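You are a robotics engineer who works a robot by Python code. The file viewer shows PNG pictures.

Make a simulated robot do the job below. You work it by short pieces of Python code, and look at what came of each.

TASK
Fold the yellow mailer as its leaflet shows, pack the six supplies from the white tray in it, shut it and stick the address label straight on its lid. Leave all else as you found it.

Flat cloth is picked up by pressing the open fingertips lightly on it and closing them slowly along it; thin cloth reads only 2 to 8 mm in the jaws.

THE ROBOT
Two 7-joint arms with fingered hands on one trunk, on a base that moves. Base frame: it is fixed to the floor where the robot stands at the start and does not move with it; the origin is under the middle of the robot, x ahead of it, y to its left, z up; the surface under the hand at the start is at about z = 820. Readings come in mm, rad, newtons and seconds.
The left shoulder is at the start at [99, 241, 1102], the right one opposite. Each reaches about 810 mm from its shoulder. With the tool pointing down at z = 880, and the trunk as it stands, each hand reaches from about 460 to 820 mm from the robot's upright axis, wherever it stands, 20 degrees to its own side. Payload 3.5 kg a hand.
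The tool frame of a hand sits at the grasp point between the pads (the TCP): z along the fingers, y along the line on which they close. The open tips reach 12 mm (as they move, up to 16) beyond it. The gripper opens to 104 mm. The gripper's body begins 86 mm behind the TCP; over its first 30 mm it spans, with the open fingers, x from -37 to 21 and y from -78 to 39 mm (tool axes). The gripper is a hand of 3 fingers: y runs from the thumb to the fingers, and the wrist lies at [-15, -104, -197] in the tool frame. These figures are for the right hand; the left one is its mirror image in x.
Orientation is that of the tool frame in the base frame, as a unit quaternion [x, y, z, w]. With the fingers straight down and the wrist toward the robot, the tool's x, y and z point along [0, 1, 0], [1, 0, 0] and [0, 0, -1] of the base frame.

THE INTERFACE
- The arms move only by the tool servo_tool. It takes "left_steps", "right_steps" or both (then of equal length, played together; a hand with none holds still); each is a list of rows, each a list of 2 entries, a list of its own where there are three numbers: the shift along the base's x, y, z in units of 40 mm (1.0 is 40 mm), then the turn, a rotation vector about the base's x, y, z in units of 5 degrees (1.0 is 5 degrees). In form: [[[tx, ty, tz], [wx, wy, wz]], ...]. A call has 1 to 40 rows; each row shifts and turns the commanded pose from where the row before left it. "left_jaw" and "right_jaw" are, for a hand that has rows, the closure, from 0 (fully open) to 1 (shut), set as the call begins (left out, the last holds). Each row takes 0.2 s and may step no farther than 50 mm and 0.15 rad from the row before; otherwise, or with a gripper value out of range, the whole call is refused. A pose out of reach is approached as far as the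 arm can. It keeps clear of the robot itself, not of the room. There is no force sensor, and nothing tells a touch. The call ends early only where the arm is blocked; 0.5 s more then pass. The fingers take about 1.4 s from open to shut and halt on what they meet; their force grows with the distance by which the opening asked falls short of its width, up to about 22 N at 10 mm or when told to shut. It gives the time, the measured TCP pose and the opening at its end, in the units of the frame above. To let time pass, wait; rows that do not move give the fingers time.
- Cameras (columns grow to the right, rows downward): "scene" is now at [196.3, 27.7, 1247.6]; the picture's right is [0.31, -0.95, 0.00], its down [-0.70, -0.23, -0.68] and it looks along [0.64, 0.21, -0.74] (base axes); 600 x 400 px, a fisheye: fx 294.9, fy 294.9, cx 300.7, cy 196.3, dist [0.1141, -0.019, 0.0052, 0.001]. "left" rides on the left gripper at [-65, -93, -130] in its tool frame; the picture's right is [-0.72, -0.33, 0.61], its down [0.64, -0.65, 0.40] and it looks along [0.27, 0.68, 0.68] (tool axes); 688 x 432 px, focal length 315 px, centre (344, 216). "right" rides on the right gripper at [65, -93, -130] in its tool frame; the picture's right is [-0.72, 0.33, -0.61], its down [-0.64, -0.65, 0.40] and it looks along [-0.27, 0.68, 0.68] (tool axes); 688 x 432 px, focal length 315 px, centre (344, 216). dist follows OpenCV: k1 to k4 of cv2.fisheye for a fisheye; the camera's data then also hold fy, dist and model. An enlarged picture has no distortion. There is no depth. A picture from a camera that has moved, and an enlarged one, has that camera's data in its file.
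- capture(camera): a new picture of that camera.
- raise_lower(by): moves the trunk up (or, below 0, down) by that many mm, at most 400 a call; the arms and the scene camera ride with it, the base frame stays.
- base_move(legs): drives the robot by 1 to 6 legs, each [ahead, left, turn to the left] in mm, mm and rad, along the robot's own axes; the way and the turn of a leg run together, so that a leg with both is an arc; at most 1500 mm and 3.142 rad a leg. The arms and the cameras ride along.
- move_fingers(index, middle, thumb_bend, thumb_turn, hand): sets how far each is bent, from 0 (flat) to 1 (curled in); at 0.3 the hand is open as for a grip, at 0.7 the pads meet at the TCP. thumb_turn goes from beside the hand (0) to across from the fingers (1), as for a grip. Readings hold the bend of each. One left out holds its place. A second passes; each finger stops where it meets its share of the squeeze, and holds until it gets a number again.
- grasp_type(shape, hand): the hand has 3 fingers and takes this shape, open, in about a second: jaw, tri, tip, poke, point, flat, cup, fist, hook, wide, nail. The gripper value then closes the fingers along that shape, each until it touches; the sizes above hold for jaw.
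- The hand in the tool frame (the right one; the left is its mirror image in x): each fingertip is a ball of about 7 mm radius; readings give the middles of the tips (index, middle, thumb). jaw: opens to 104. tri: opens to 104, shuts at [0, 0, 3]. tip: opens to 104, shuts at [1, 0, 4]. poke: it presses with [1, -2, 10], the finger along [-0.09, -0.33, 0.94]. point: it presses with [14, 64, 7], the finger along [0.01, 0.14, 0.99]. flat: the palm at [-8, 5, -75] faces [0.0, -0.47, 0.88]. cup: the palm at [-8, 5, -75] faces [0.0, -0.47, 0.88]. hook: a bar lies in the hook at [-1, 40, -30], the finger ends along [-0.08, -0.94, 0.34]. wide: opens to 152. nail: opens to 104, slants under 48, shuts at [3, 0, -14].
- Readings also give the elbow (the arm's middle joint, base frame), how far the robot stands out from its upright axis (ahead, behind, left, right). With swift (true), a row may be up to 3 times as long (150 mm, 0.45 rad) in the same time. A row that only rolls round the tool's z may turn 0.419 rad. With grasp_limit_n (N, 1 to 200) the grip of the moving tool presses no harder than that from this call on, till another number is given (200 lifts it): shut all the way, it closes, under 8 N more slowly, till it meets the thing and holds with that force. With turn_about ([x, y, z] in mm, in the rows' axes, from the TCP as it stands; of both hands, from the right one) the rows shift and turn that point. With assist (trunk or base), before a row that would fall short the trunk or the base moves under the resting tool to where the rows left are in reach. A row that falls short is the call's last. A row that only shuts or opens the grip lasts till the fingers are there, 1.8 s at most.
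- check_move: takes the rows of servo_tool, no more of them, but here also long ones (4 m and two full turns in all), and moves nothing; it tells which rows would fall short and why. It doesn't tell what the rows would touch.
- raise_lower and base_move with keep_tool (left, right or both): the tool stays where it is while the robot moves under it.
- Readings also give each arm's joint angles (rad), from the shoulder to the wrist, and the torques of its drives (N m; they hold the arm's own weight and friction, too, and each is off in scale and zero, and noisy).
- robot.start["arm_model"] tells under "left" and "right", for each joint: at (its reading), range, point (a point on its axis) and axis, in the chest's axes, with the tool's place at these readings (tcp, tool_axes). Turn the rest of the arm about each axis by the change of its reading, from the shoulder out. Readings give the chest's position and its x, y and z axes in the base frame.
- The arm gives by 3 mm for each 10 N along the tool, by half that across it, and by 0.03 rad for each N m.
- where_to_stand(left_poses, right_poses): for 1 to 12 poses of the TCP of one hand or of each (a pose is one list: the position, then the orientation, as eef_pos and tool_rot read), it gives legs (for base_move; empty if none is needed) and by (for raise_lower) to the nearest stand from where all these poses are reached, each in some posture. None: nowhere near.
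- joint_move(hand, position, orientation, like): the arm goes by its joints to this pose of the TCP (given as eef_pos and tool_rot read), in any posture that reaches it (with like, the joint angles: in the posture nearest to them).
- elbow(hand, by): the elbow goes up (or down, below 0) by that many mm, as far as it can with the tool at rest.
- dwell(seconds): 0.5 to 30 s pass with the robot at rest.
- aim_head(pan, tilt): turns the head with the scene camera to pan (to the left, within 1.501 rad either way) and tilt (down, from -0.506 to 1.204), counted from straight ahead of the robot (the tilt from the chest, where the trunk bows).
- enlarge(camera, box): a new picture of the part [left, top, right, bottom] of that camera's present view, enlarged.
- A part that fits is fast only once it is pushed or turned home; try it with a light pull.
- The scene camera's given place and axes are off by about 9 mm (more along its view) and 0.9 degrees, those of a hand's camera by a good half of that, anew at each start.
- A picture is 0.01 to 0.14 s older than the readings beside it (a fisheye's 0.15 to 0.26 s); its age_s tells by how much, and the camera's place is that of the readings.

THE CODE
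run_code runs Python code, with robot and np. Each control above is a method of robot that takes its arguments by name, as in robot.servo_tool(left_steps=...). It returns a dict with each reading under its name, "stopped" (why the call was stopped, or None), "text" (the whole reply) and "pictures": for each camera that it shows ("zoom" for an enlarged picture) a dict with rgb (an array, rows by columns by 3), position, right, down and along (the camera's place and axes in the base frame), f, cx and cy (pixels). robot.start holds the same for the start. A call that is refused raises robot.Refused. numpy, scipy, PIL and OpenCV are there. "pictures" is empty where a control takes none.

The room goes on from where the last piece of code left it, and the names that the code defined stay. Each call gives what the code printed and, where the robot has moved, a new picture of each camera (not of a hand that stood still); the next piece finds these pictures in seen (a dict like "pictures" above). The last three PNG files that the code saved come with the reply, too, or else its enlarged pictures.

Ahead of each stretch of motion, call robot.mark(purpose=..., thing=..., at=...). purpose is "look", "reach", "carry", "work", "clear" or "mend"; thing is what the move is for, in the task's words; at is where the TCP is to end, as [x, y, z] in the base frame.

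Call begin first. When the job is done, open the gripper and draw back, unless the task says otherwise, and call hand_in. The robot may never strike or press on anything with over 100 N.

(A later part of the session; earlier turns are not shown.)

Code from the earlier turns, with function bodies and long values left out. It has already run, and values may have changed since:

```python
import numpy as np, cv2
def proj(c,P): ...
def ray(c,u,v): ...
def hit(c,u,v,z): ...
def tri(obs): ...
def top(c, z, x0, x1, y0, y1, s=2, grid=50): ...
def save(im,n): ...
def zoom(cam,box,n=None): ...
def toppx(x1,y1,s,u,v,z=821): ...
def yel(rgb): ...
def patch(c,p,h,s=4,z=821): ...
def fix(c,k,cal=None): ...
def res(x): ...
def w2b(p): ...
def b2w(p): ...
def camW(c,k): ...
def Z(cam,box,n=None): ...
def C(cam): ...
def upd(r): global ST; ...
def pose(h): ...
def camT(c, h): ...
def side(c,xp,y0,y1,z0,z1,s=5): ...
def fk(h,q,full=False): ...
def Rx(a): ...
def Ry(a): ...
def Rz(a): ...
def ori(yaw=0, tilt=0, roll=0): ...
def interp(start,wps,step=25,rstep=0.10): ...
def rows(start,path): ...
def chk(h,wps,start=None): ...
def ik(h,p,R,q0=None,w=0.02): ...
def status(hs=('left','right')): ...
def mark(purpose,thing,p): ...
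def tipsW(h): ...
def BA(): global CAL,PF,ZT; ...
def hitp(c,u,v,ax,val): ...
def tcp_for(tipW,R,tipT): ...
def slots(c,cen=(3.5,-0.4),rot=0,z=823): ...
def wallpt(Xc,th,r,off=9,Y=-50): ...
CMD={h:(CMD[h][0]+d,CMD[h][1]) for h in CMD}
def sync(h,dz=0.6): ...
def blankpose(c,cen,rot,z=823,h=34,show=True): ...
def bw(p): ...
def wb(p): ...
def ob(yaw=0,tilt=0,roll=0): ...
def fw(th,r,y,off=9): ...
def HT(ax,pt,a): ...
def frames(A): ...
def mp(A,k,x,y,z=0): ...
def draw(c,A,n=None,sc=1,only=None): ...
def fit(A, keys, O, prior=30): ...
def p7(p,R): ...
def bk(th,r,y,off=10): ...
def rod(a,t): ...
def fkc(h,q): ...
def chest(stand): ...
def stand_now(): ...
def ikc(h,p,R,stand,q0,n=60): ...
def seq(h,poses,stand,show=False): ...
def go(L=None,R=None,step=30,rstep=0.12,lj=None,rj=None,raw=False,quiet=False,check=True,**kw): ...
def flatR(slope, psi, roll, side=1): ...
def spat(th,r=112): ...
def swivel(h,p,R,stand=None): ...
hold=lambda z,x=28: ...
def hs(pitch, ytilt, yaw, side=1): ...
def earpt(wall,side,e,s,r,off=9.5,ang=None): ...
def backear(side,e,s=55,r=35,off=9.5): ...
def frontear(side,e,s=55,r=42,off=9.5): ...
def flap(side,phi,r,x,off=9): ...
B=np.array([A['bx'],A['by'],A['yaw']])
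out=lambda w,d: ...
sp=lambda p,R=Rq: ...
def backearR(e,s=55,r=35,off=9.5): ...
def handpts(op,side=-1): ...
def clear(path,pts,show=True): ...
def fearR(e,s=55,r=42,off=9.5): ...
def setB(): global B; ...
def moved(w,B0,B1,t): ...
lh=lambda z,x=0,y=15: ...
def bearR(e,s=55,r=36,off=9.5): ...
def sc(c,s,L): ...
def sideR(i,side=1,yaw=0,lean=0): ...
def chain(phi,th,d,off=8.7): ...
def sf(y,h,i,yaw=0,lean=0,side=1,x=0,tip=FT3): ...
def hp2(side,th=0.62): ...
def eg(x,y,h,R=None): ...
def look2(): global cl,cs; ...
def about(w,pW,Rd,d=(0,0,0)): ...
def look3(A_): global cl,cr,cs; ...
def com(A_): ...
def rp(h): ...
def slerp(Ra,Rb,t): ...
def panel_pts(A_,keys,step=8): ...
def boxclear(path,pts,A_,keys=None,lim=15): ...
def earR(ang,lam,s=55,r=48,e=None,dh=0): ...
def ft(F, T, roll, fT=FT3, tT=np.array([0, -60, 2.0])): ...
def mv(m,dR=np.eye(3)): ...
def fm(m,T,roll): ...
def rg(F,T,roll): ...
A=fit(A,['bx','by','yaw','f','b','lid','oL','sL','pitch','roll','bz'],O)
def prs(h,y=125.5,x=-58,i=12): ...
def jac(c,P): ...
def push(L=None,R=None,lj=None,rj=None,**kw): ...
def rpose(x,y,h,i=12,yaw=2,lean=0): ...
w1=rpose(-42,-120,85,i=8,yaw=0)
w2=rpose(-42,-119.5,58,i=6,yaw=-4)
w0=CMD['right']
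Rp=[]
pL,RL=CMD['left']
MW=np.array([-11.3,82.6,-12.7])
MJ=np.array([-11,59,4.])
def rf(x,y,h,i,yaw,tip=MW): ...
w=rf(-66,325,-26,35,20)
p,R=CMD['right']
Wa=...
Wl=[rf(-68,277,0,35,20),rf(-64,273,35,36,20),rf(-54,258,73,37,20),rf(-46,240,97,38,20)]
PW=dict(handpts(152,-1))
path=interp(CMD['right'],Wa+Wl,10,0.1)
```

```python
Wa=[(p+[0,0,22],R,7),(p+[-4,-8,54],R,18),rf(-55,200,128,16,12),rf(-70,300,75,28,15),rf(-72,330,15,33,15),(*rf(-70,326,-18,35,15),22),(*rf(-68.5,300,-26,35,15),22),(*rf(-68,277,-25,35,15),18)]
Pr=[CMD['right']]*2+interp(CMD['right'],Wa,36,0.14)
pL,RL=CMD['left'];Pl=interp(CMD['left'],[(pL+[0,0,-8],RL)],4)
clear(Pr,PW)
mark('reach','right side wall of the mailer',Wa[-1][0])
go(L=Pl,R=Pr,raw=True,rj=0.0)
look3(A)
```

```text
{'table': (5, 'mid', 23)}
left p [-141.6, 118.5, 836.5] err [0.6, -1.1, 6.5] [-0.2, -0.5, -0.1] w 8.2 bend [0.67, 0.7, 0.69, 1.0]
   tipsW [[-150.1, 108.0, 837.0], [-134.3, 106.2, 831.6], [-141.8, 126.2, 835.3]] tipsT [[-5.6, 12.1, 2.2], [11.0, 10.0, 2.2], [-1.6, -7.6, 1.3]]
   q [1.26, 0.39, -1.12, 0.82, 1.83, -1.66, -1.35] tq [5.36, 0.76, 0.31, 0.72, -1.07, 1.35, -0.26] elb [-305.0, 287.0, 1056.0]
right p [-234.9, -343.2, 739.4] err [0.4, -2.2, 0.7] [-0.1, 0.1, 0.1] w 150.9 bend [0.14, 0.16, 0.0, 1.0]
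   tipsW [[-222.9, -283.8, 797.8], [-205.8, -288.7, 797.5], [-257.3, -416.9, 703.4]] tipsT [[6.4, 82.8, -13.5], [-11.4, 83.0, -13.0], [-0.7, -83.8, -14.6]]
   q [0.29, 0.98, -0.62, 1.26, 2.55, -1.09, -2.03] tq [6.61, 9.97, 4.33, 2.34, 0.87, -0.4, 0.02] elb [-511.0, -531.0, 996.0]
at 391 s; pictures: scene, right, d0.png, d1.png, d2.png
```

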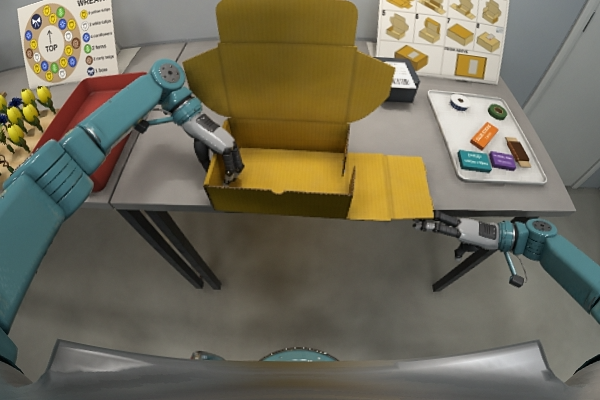

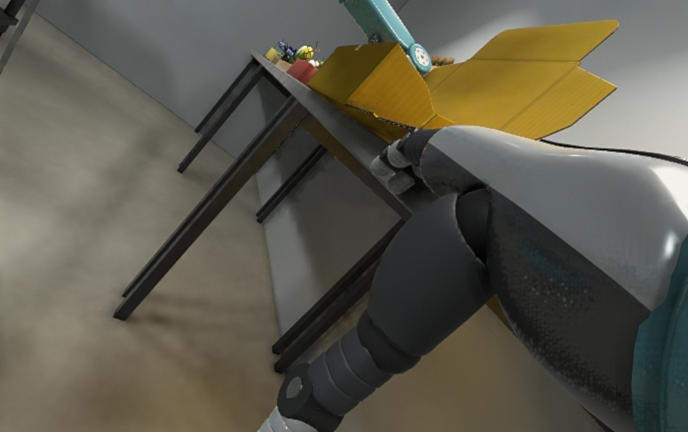

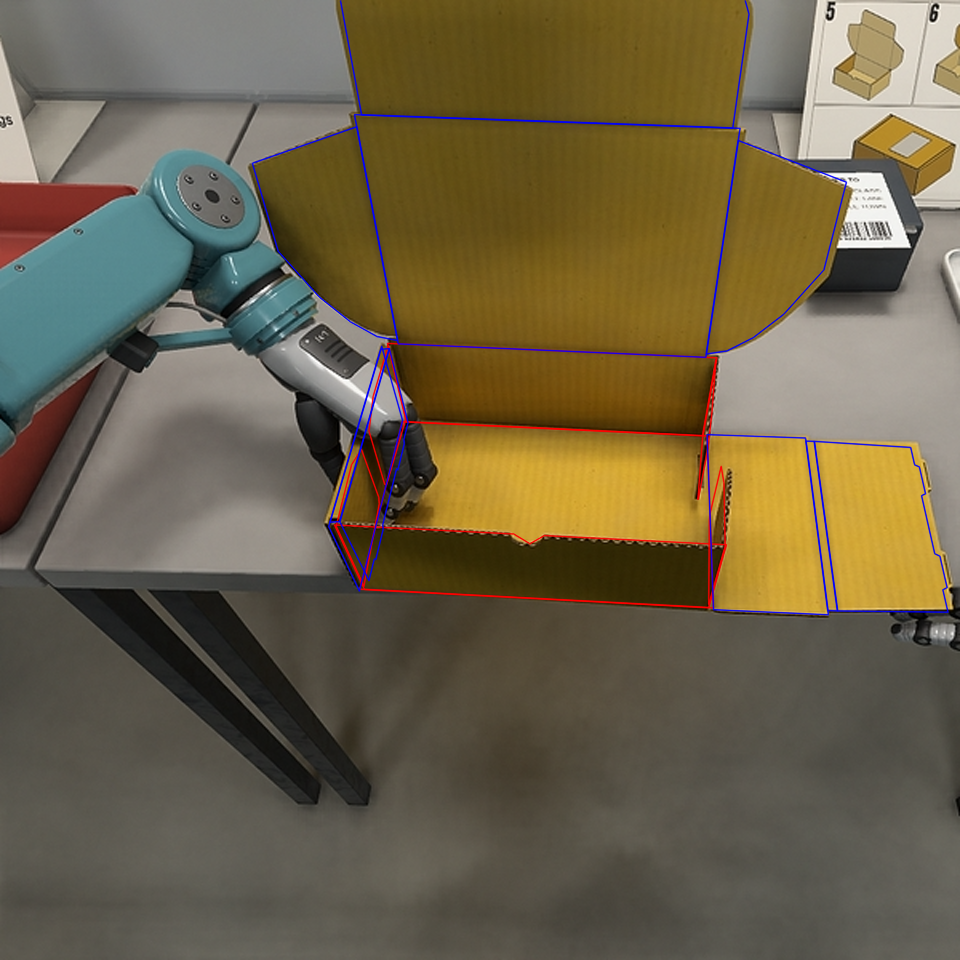

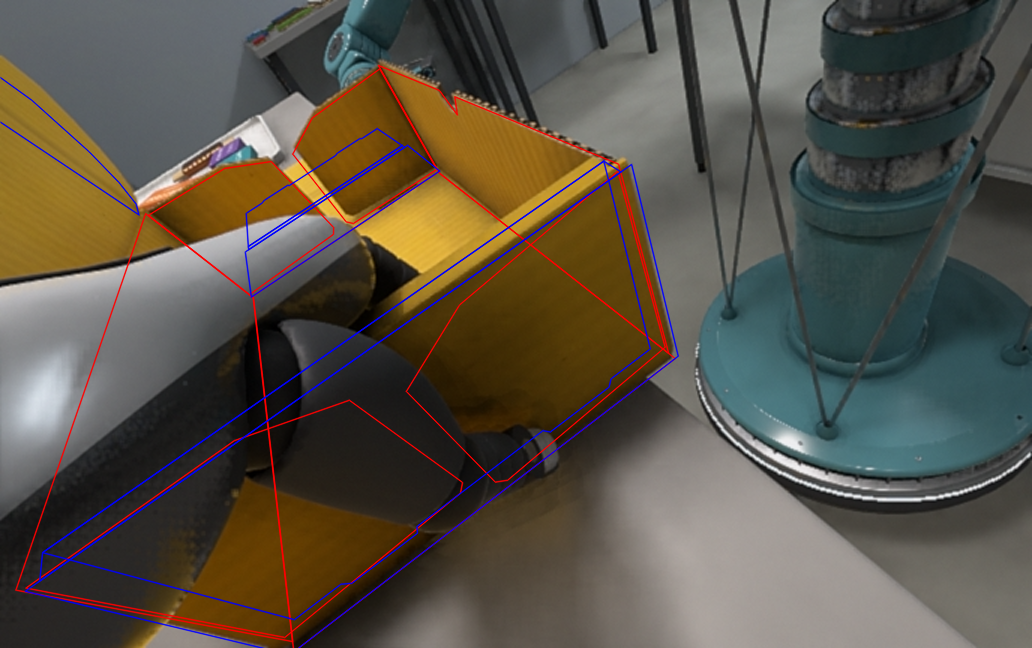

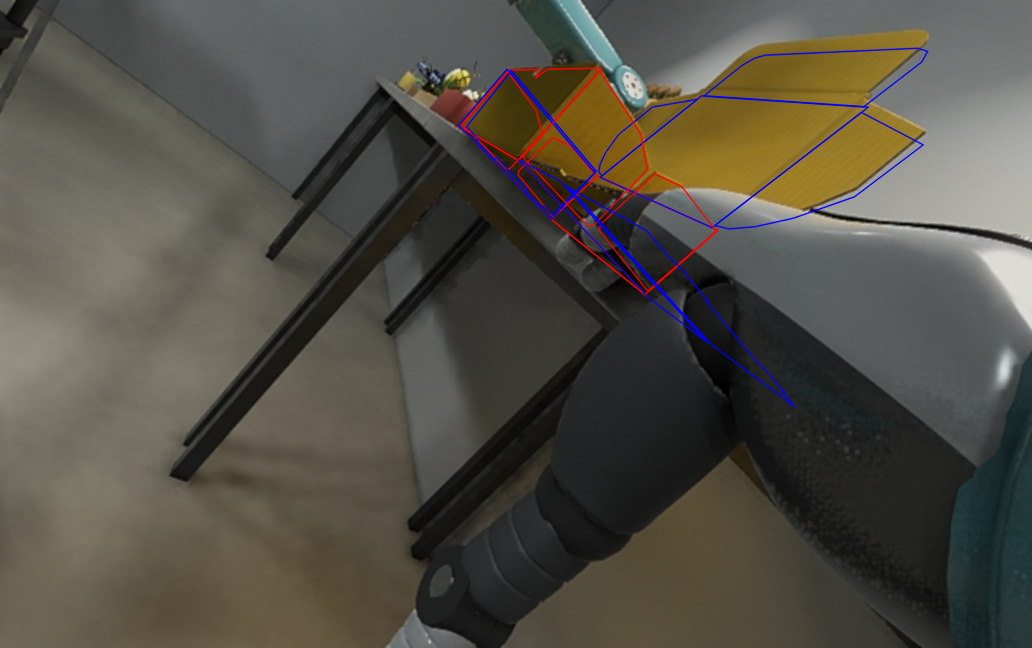

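```python
Wl=[rf(-68,277,0,35,15),rf(-63,275,22,35,16),rf(-56,271,44,36,17),rf(-48,258,73,37,18),rf(-40,240,97,38,18)]
path=interp(CMD['right'],Wl,14,0.1);clear(path,PW)
mark('work','right side wall of the mailer: fold it up',Wl[-1][0])
go(R=path,raw=True);status(('left',))
A.update(oR=42,sR=2,iR=2,feR=85)
look3(A)
```

```text
{'table': (5, 'mid', 0)}
right p [-206.5, -304.0, 857.3] err [0.9, -3.3, -0.3] [-0.3, -0.3, 0.2] w 151.4 bend [0.14, 0.16, 0.0, 1.0]
   tipsW [[-193.1, -248.1, 918.7], [-176.2, -253.8, 918.5], [-231.7, -374.8, 817.5]] tipsT [[6.4, 82.8, -13.5], [-11.4, 83.0, -13.0], [-0.7, -83.8, -14.6]]
   q [0.22, 1.12, -0.42, 1.68, 2.5, -0.88, -1.69] tq [7.08, 8.8, 5.57, 2.5, 0.84, -0.13, 0.1] elb [-523.0, -554.0, 1034.0]
left p [-141.3, 118.6, 836.5] err [0.8, -1.0, 6.5] [-0.3, -0.4, -0.1] w 8.3 bend [0.68, 0.7, 0.69, 1.0]
   tipsW [[-149.8, 108.1, 837.0], [-133.6, 107.7, 832.2], [-141.0, 127.2, 834.3]] tipsT [[-5.6, 12.1, 2.2], [10.9, 8.6, 1.5], [-1.0, -8.6, 2.1]]
   q [1.26, 0.38, -1.12, 0.82, 1.83, -1.66, -1.36] tq [5.19, 0.42, 0.2, 0.92, -1.05, 1.26, -0.2] elb [-308.0, 284.0, 1055.0]
at 394 s; pictures: scene, right, d0.png, d1.png, d2.png
```

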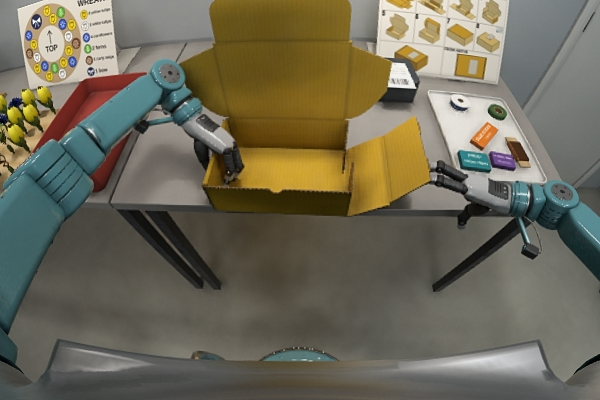

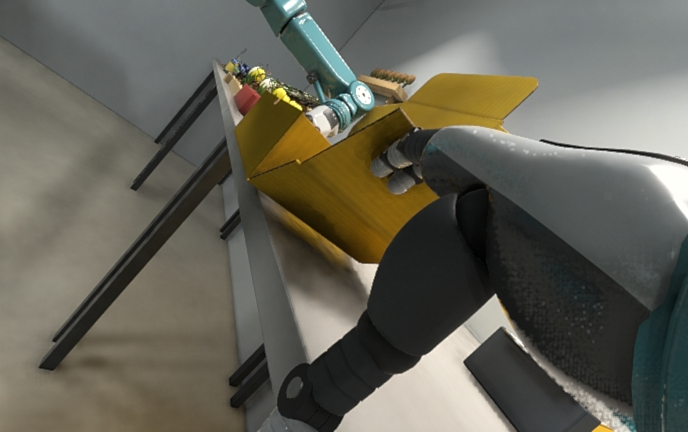

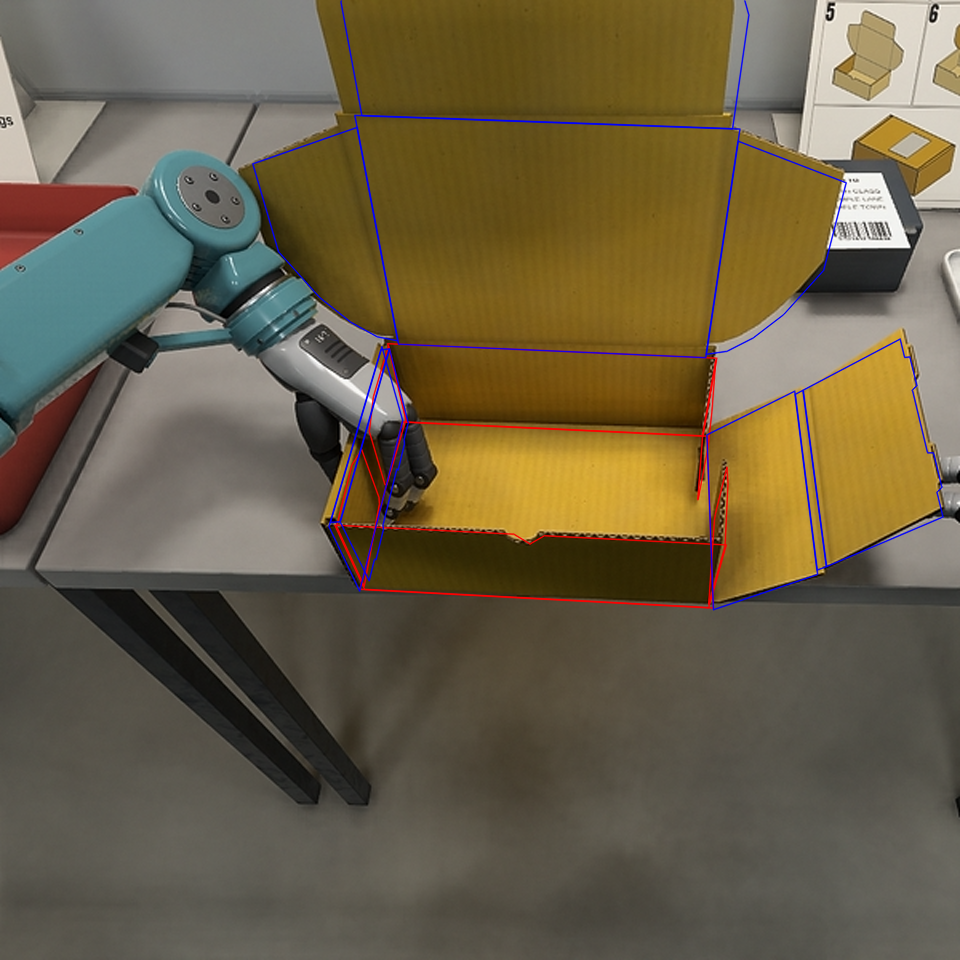

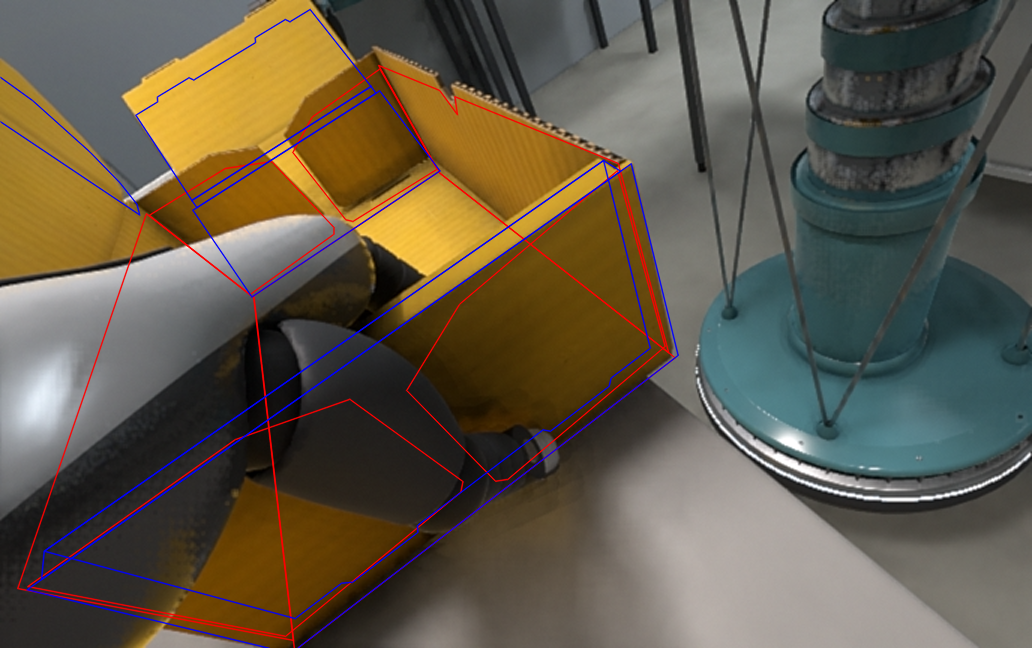

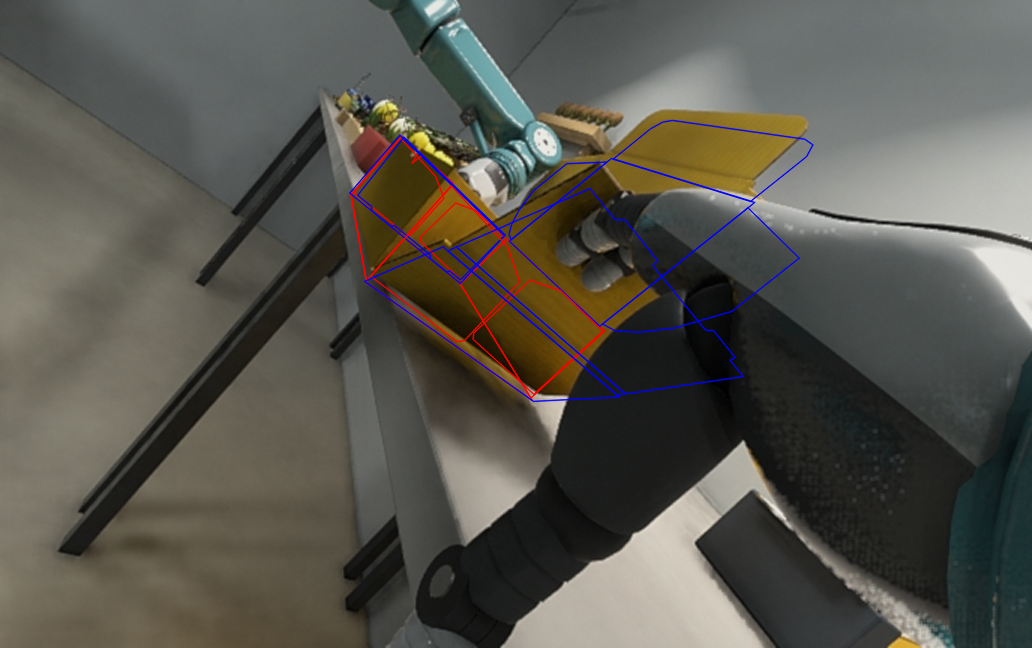

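```python
def bl(t): return MW+(MJ-MW)*t
W2=[rf(-36,232,106,39,17,bl(0.1)),rf(-32,222,116,40,15,bl(0.45)),rf(-28,211,125,41,13,bl(0.8)),rf(-24,199,132,43,11,MJ),rf(-21,185,138,44,9,MJ),rf(-18,172,143,45,7,MJ),rf(-16,159,146,45,5,MJ),rf(-14,146,147,45,4,MJ),rf(-13,134,147,45,3,MJ)]
clear(W2,handpts(104,-1));boxclear(W2,{k:v for k,v in handpts(104,-1).items()},A,['wR','lid'],lim=40)
go(R=W2,raw=True,rj=0.316);status(('left',))
A.update(oR=88,sR=8,iR=8,feR=89)
look3(A)
```

```text
{'table': (17, 'th', 0)}
9 {}
right p [-158.2, -192.9, 928.7] err [2.1, -3.3, -0.9] [0.1, -0.3, -0.3] w 101.3 bend [0.29, 0.3, 0.18, 0.97]
   tipsW [[-160.2, -149.4, 969.7], [-143.1, -149.6, 967.6], [-162.3, -233.2, 885.7]] tipsT [[6.2, 59.5, 1.5], [-10.9, 59.0, 4.2], [0.2, -59.0, 1.7]]
   q [0.69, 0.83, -0.63, 1.56, 2.34, -1.07, -1.45] tq [10.0, 4.66, 5.12, 3.31, 0.71, 0.31, 0.13] elb [-429.0, -497.0, 1004.0]
left p [-141.2, 118.4, 836.3] err [0.9, -1.2, 6.3] [-0.1, -0.6, -0.2] w 8.2 bend [0.68, 0.7, 0.69, 1.0]
   tipsW [[-149.8, 107.9, 836.7], [-133.6, 107.5, 832.0], [-141.0, 126.3, 833.6]] tipsT [[-5.6, 12.1, 2.2], [10.9, 8.6, 1.5], [-0.8, -7.9, 2.6]]
   q [1.26, 0.38, -1.12, 0.82, 1.83, -1.66, -1.35] tq [5.18, 0.57, 0.22, 0.43, -1.01, 1.1, -0.28] elb [-306.0, 283.0, 1056.0]
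at 396 s; pictures: scene, right, d0.png, d1.png, d2.png
```

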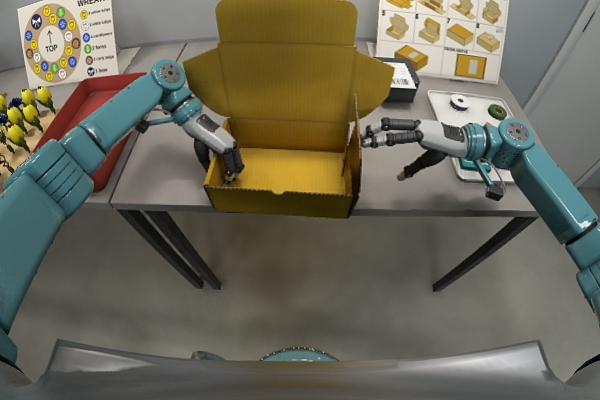

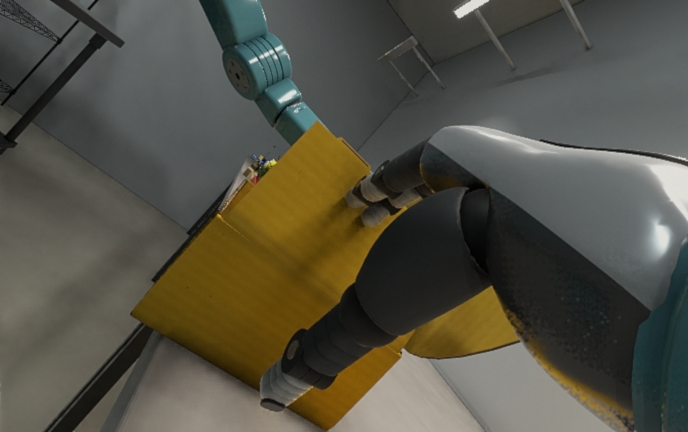

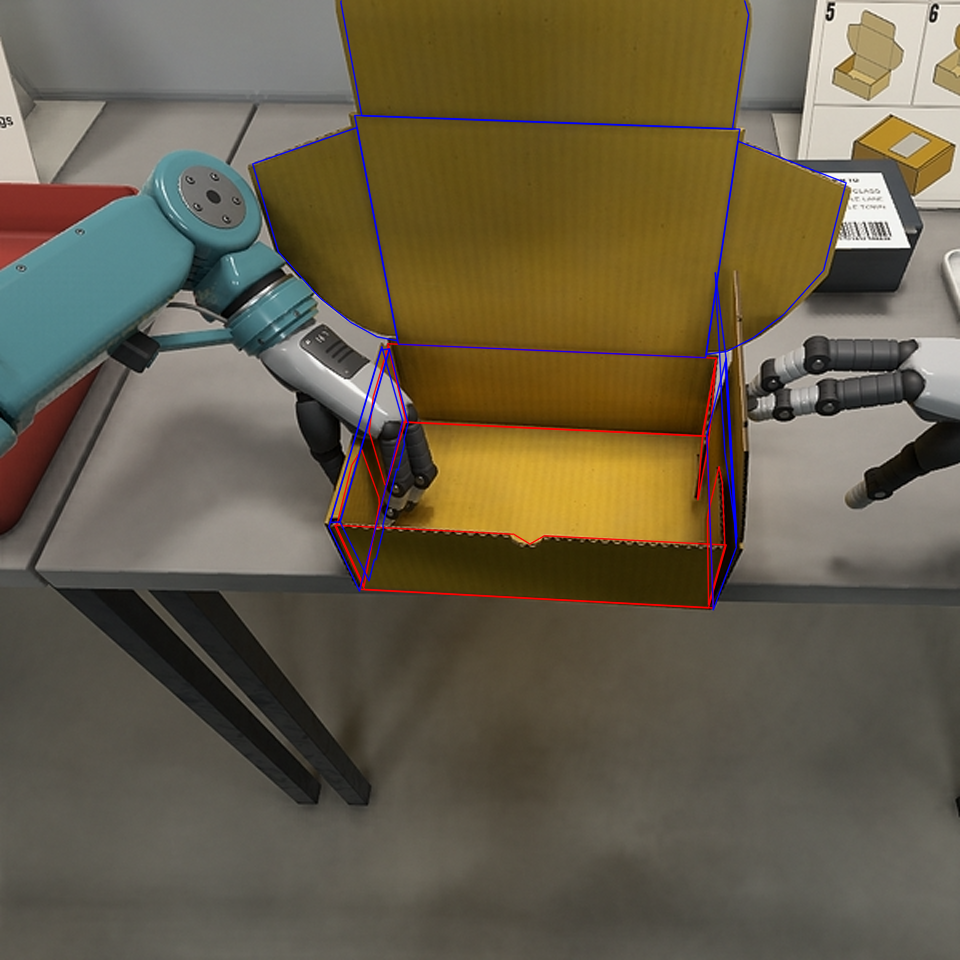

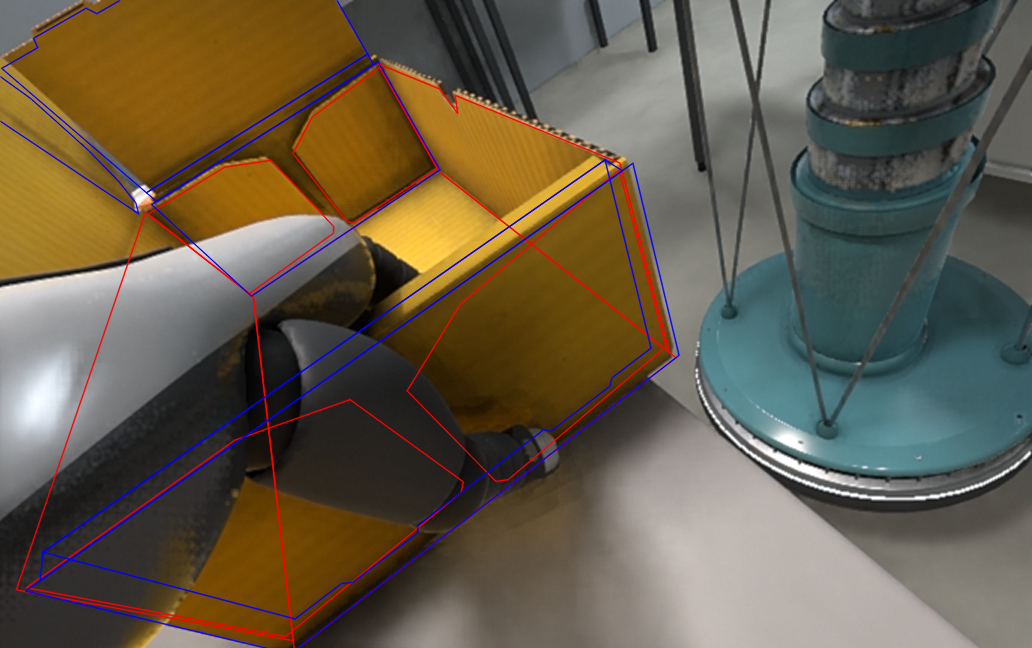

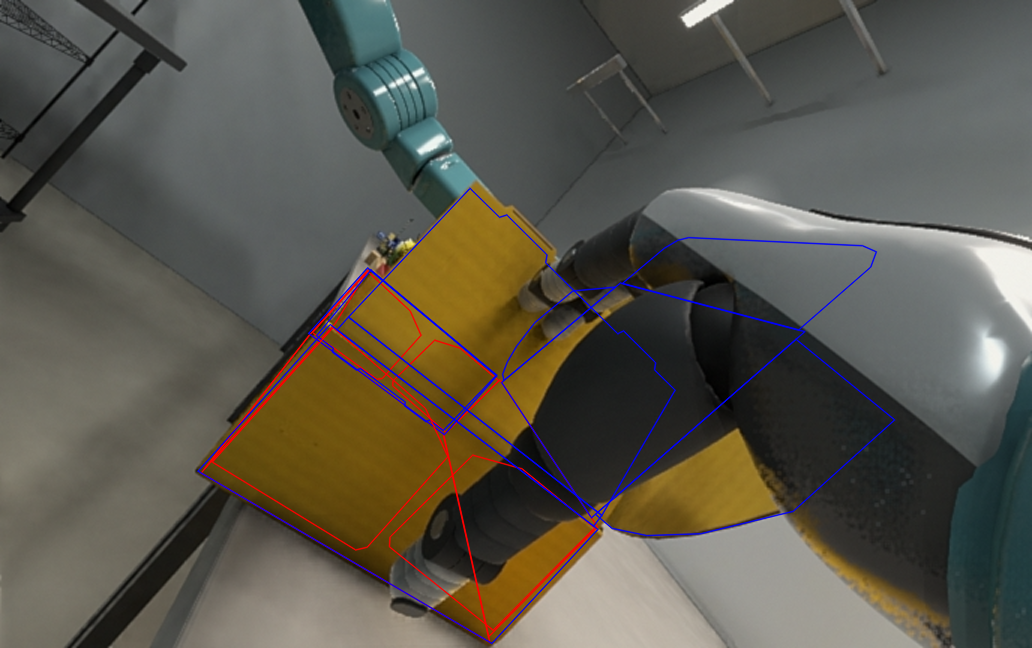

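```python
W3=[rf(-13,112,144,45,1,MJ),rf(-13,96,137,44,0,MJ),rf(-13,85,126,42,0,MJ),rf(-13,77,111,36,0,MJ),rf(-13,71,96,29,0,MJ)]
mark('work','right inner wall of the mailer: roll it over the ears',W3[-1][0])
go(R=W3,step=11);status(('left',))
A.update(oR=91,sR=45,iR=45,feR=90)
look3(A)
```

```text
right p [-156.0, -138.0, 892.2] err [-0.3, -1.6, -0.2] [0.1, -0.2, -0.1] w 102.0 bend [0.31, 0.3, 0.18, 0.98]
   tipsW [[-159.6, -84.8, 918.7], [-143.2, -83.9, 917.9], [-158.3, -188.6, 862.0]] tipsT [[5.9, 59.2, 2.6], [-10.4, 60.2, 4.1], [0.2, -59.0, 1.7]]
   q [0.9, 0.74, -0.88, 1.6, 2.01, -0.98, -1.18] tq [10.8, 4.16, 4.58, 3.06, 0.25, 0.07, 0.1] elb [-383.0, -476.0, 1013.0]
left p [-141.2, 118.4, 836.3] err [0.9, -1.2, 6.3] [-0.1, -0.6, -0.2] w 8.2 bend [0.68, 0.7, 0.69, 1.0]
   tipsW [[-149.8, 107.9, 836.7], [-133.6, 107.5, 832.0], [-141.0, 126.3, 833.6]] tipsT [[-5.6, 12.1, 2.2], [10.9, 8.6, 1.5], [-0.8, -7.9, 2.6]]
   q [1.26, 0.38, -1.12, 0.82, 1.83, -1.66, -1.35] tq [5.28, 0.8, 0.34, 0.75, -1.02, 1.04, -0.26] elb [-306.0, 283.0, 1056.0]
at 399 s; pictures: scene, right, d0.png, d1.png, d2.png
```

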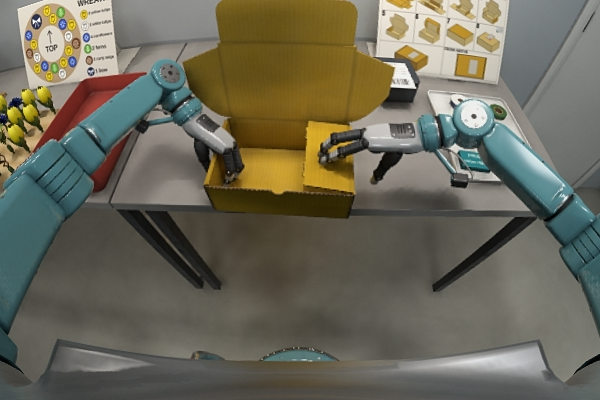

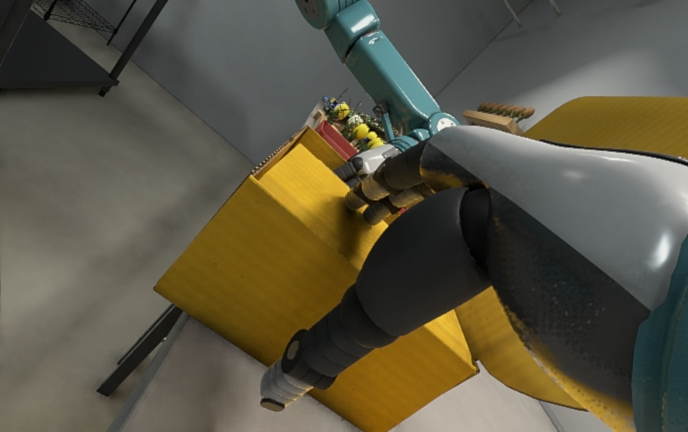

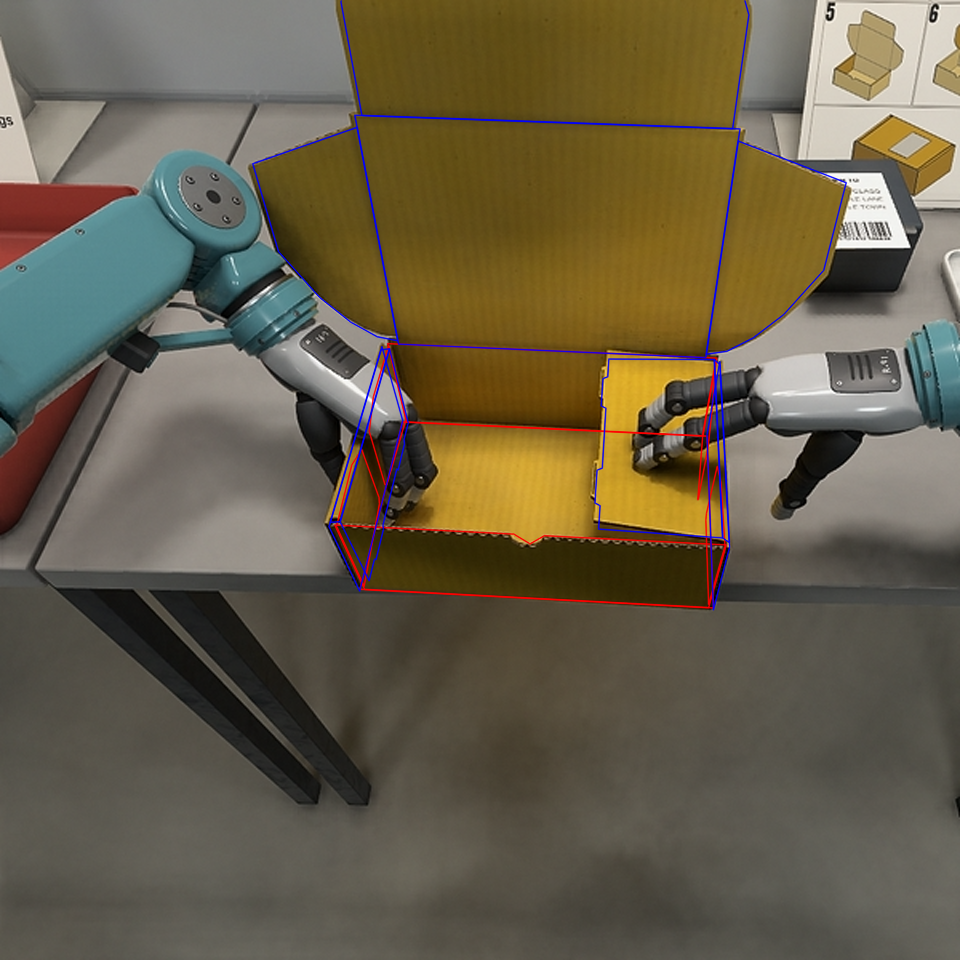

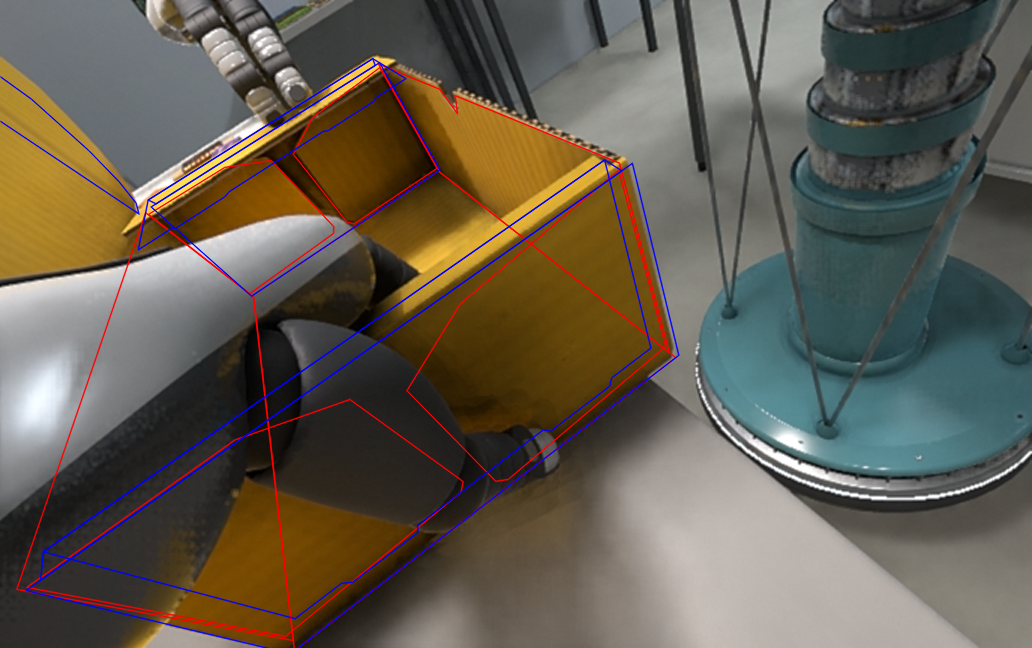

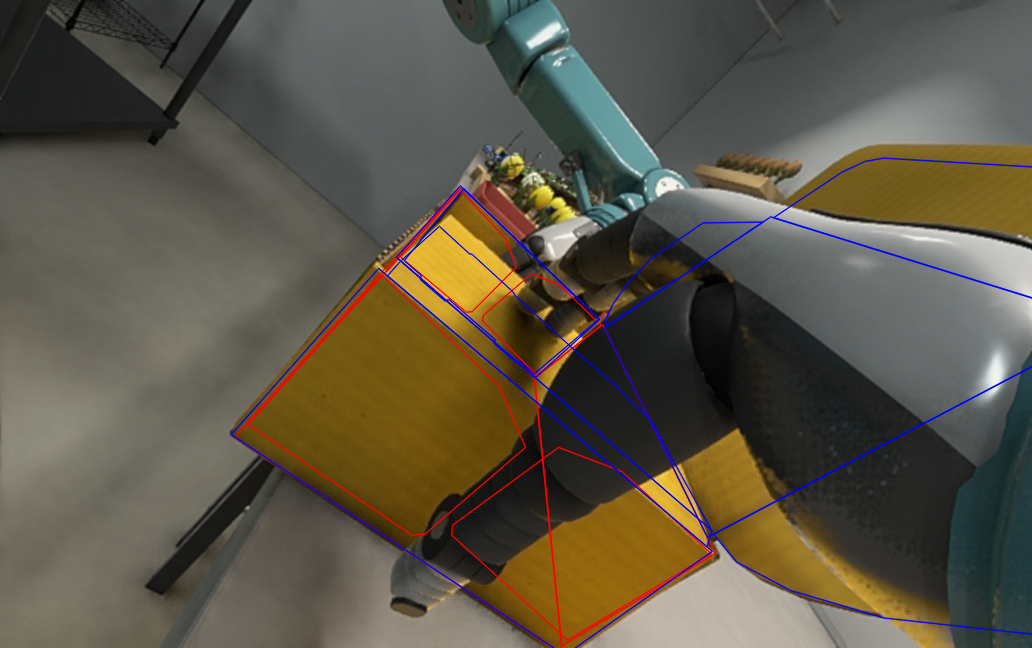

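```python
W4=[rf(-13,68,82,22,0,MJ),rf(-13,69,68,13,0,MJ)]
go(R=W4,step=6,rstep=0.07)
A.update(oR=91,sR=56,iR=56)
look3(A)
```

```text
right p [-154.8, -141.9, 882.0] err [1.1, -2.7, 1.9] [0.4, -0.2, 0.1] w 102.1 bend [0.31, 0.3, 0.19, 0.98]
   tipsW [[-158.2, -83.5, 893.2], [-140.8, -84.6, 892.2], [-157.3, -198.8, 866.7]] tipsT [[5.9, 59.2, 2.6], [-11.6, 58.6, 3.5], [0.2, -59.0, 1.7]]
   q [1.08, 0.73, -1.06, 1.65, 1.76, -1.02, -0.9] tq [10.0, 2.08, 4.2, 1.32, -0.04, 0.0, 0.01] elb [-358.0, -469.0, 1041.0]
at 400 s; pictures: scene, right, d0.png, d1.png, d2.png
```

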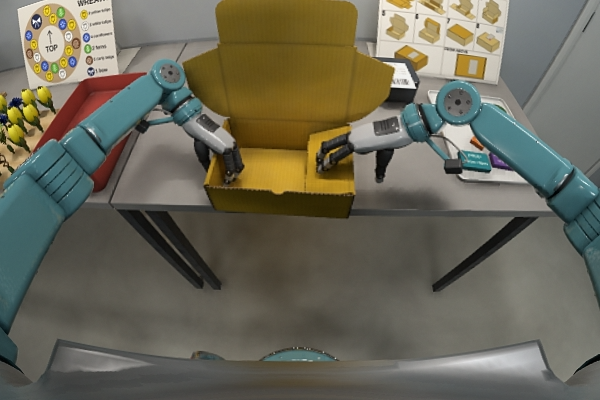

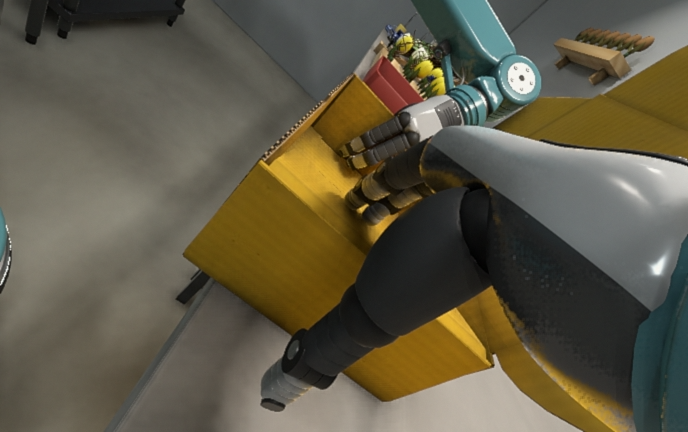

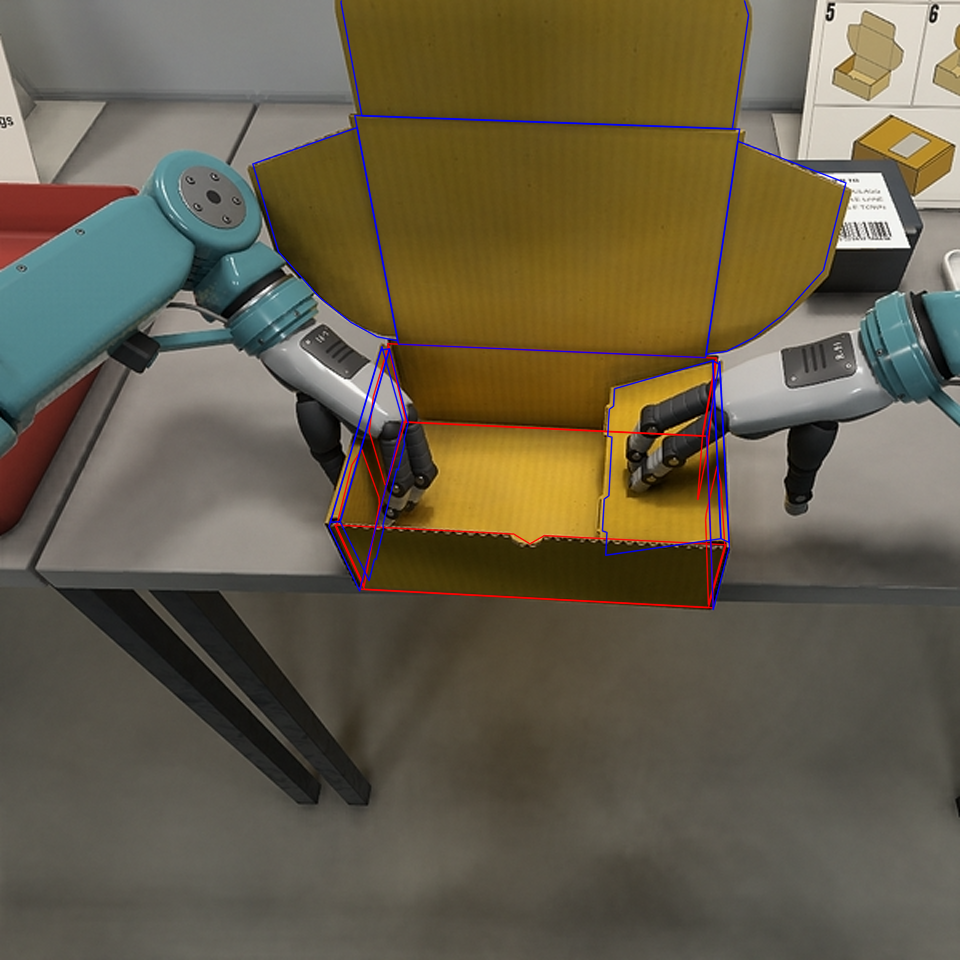

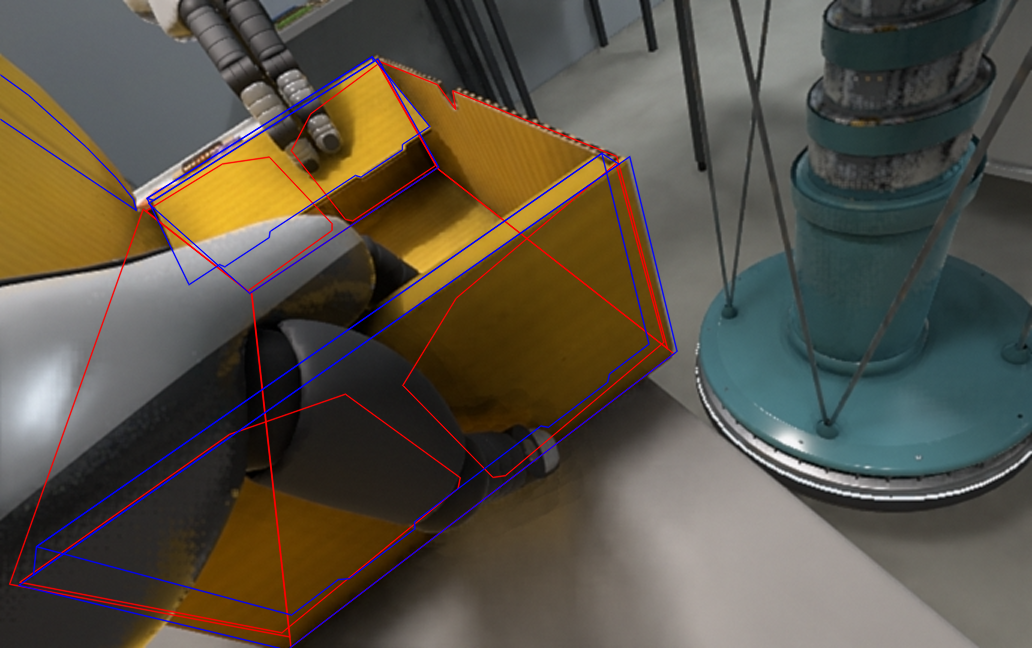

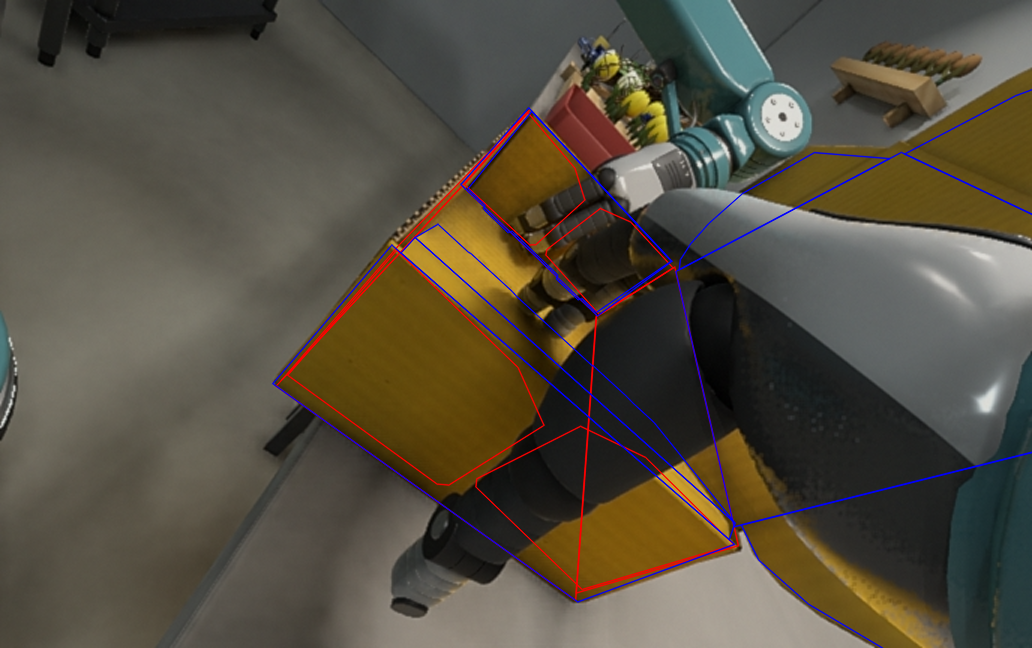

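```python
w=(bw([-22,-128.5,821.5+36]),sideR(3,-1))
mark('work','right inner wall of the mailer: pinch it shut',w[0])
path=interp(CMD['right'],[w],4.5);path=path+[path[-1]]*7
go(R=path,raw=True,rj=1.0,grasp_limit_n=200)
print([(wb(t)-[0,0,821.5]).round() for t in tipsW('right')])
A.update(oR=90,sR=70,iR=100)
look3(A)
```

```text
right p [-151.9, -141.7, 857.3] err [2.0, -1.3, -0.2] [0.1, -0.1, 0.1] w 67.3 bend [0.33, 0.32, 0.62, 1.0]
   tipsW [[-155.5, -86.0, 855.6], [-139.1, -84.7, 856.2], [-151.7, -158.1, 855.1]] tipsT [[6.0, 55.3, 4.6], [-10.4, 57.3, 4.2], [-0.8, -16.5, 1.3]]
   q [1.15, 0.67, -1.16, 1.63, 1.6, -1.08, -0.77] tq [12.33, 2.54, 5.3, 1.79, 0.07, 0.01, 0.07] elb [-342.0, -454.0, 1048.0]
[array([-26., -74.,  34.]), array([-10., -72.,  35.]), array([ -19., -146.,   34.])]
at 403 s; pictures: scene, right, d0.png, d1.png, d2.png
```

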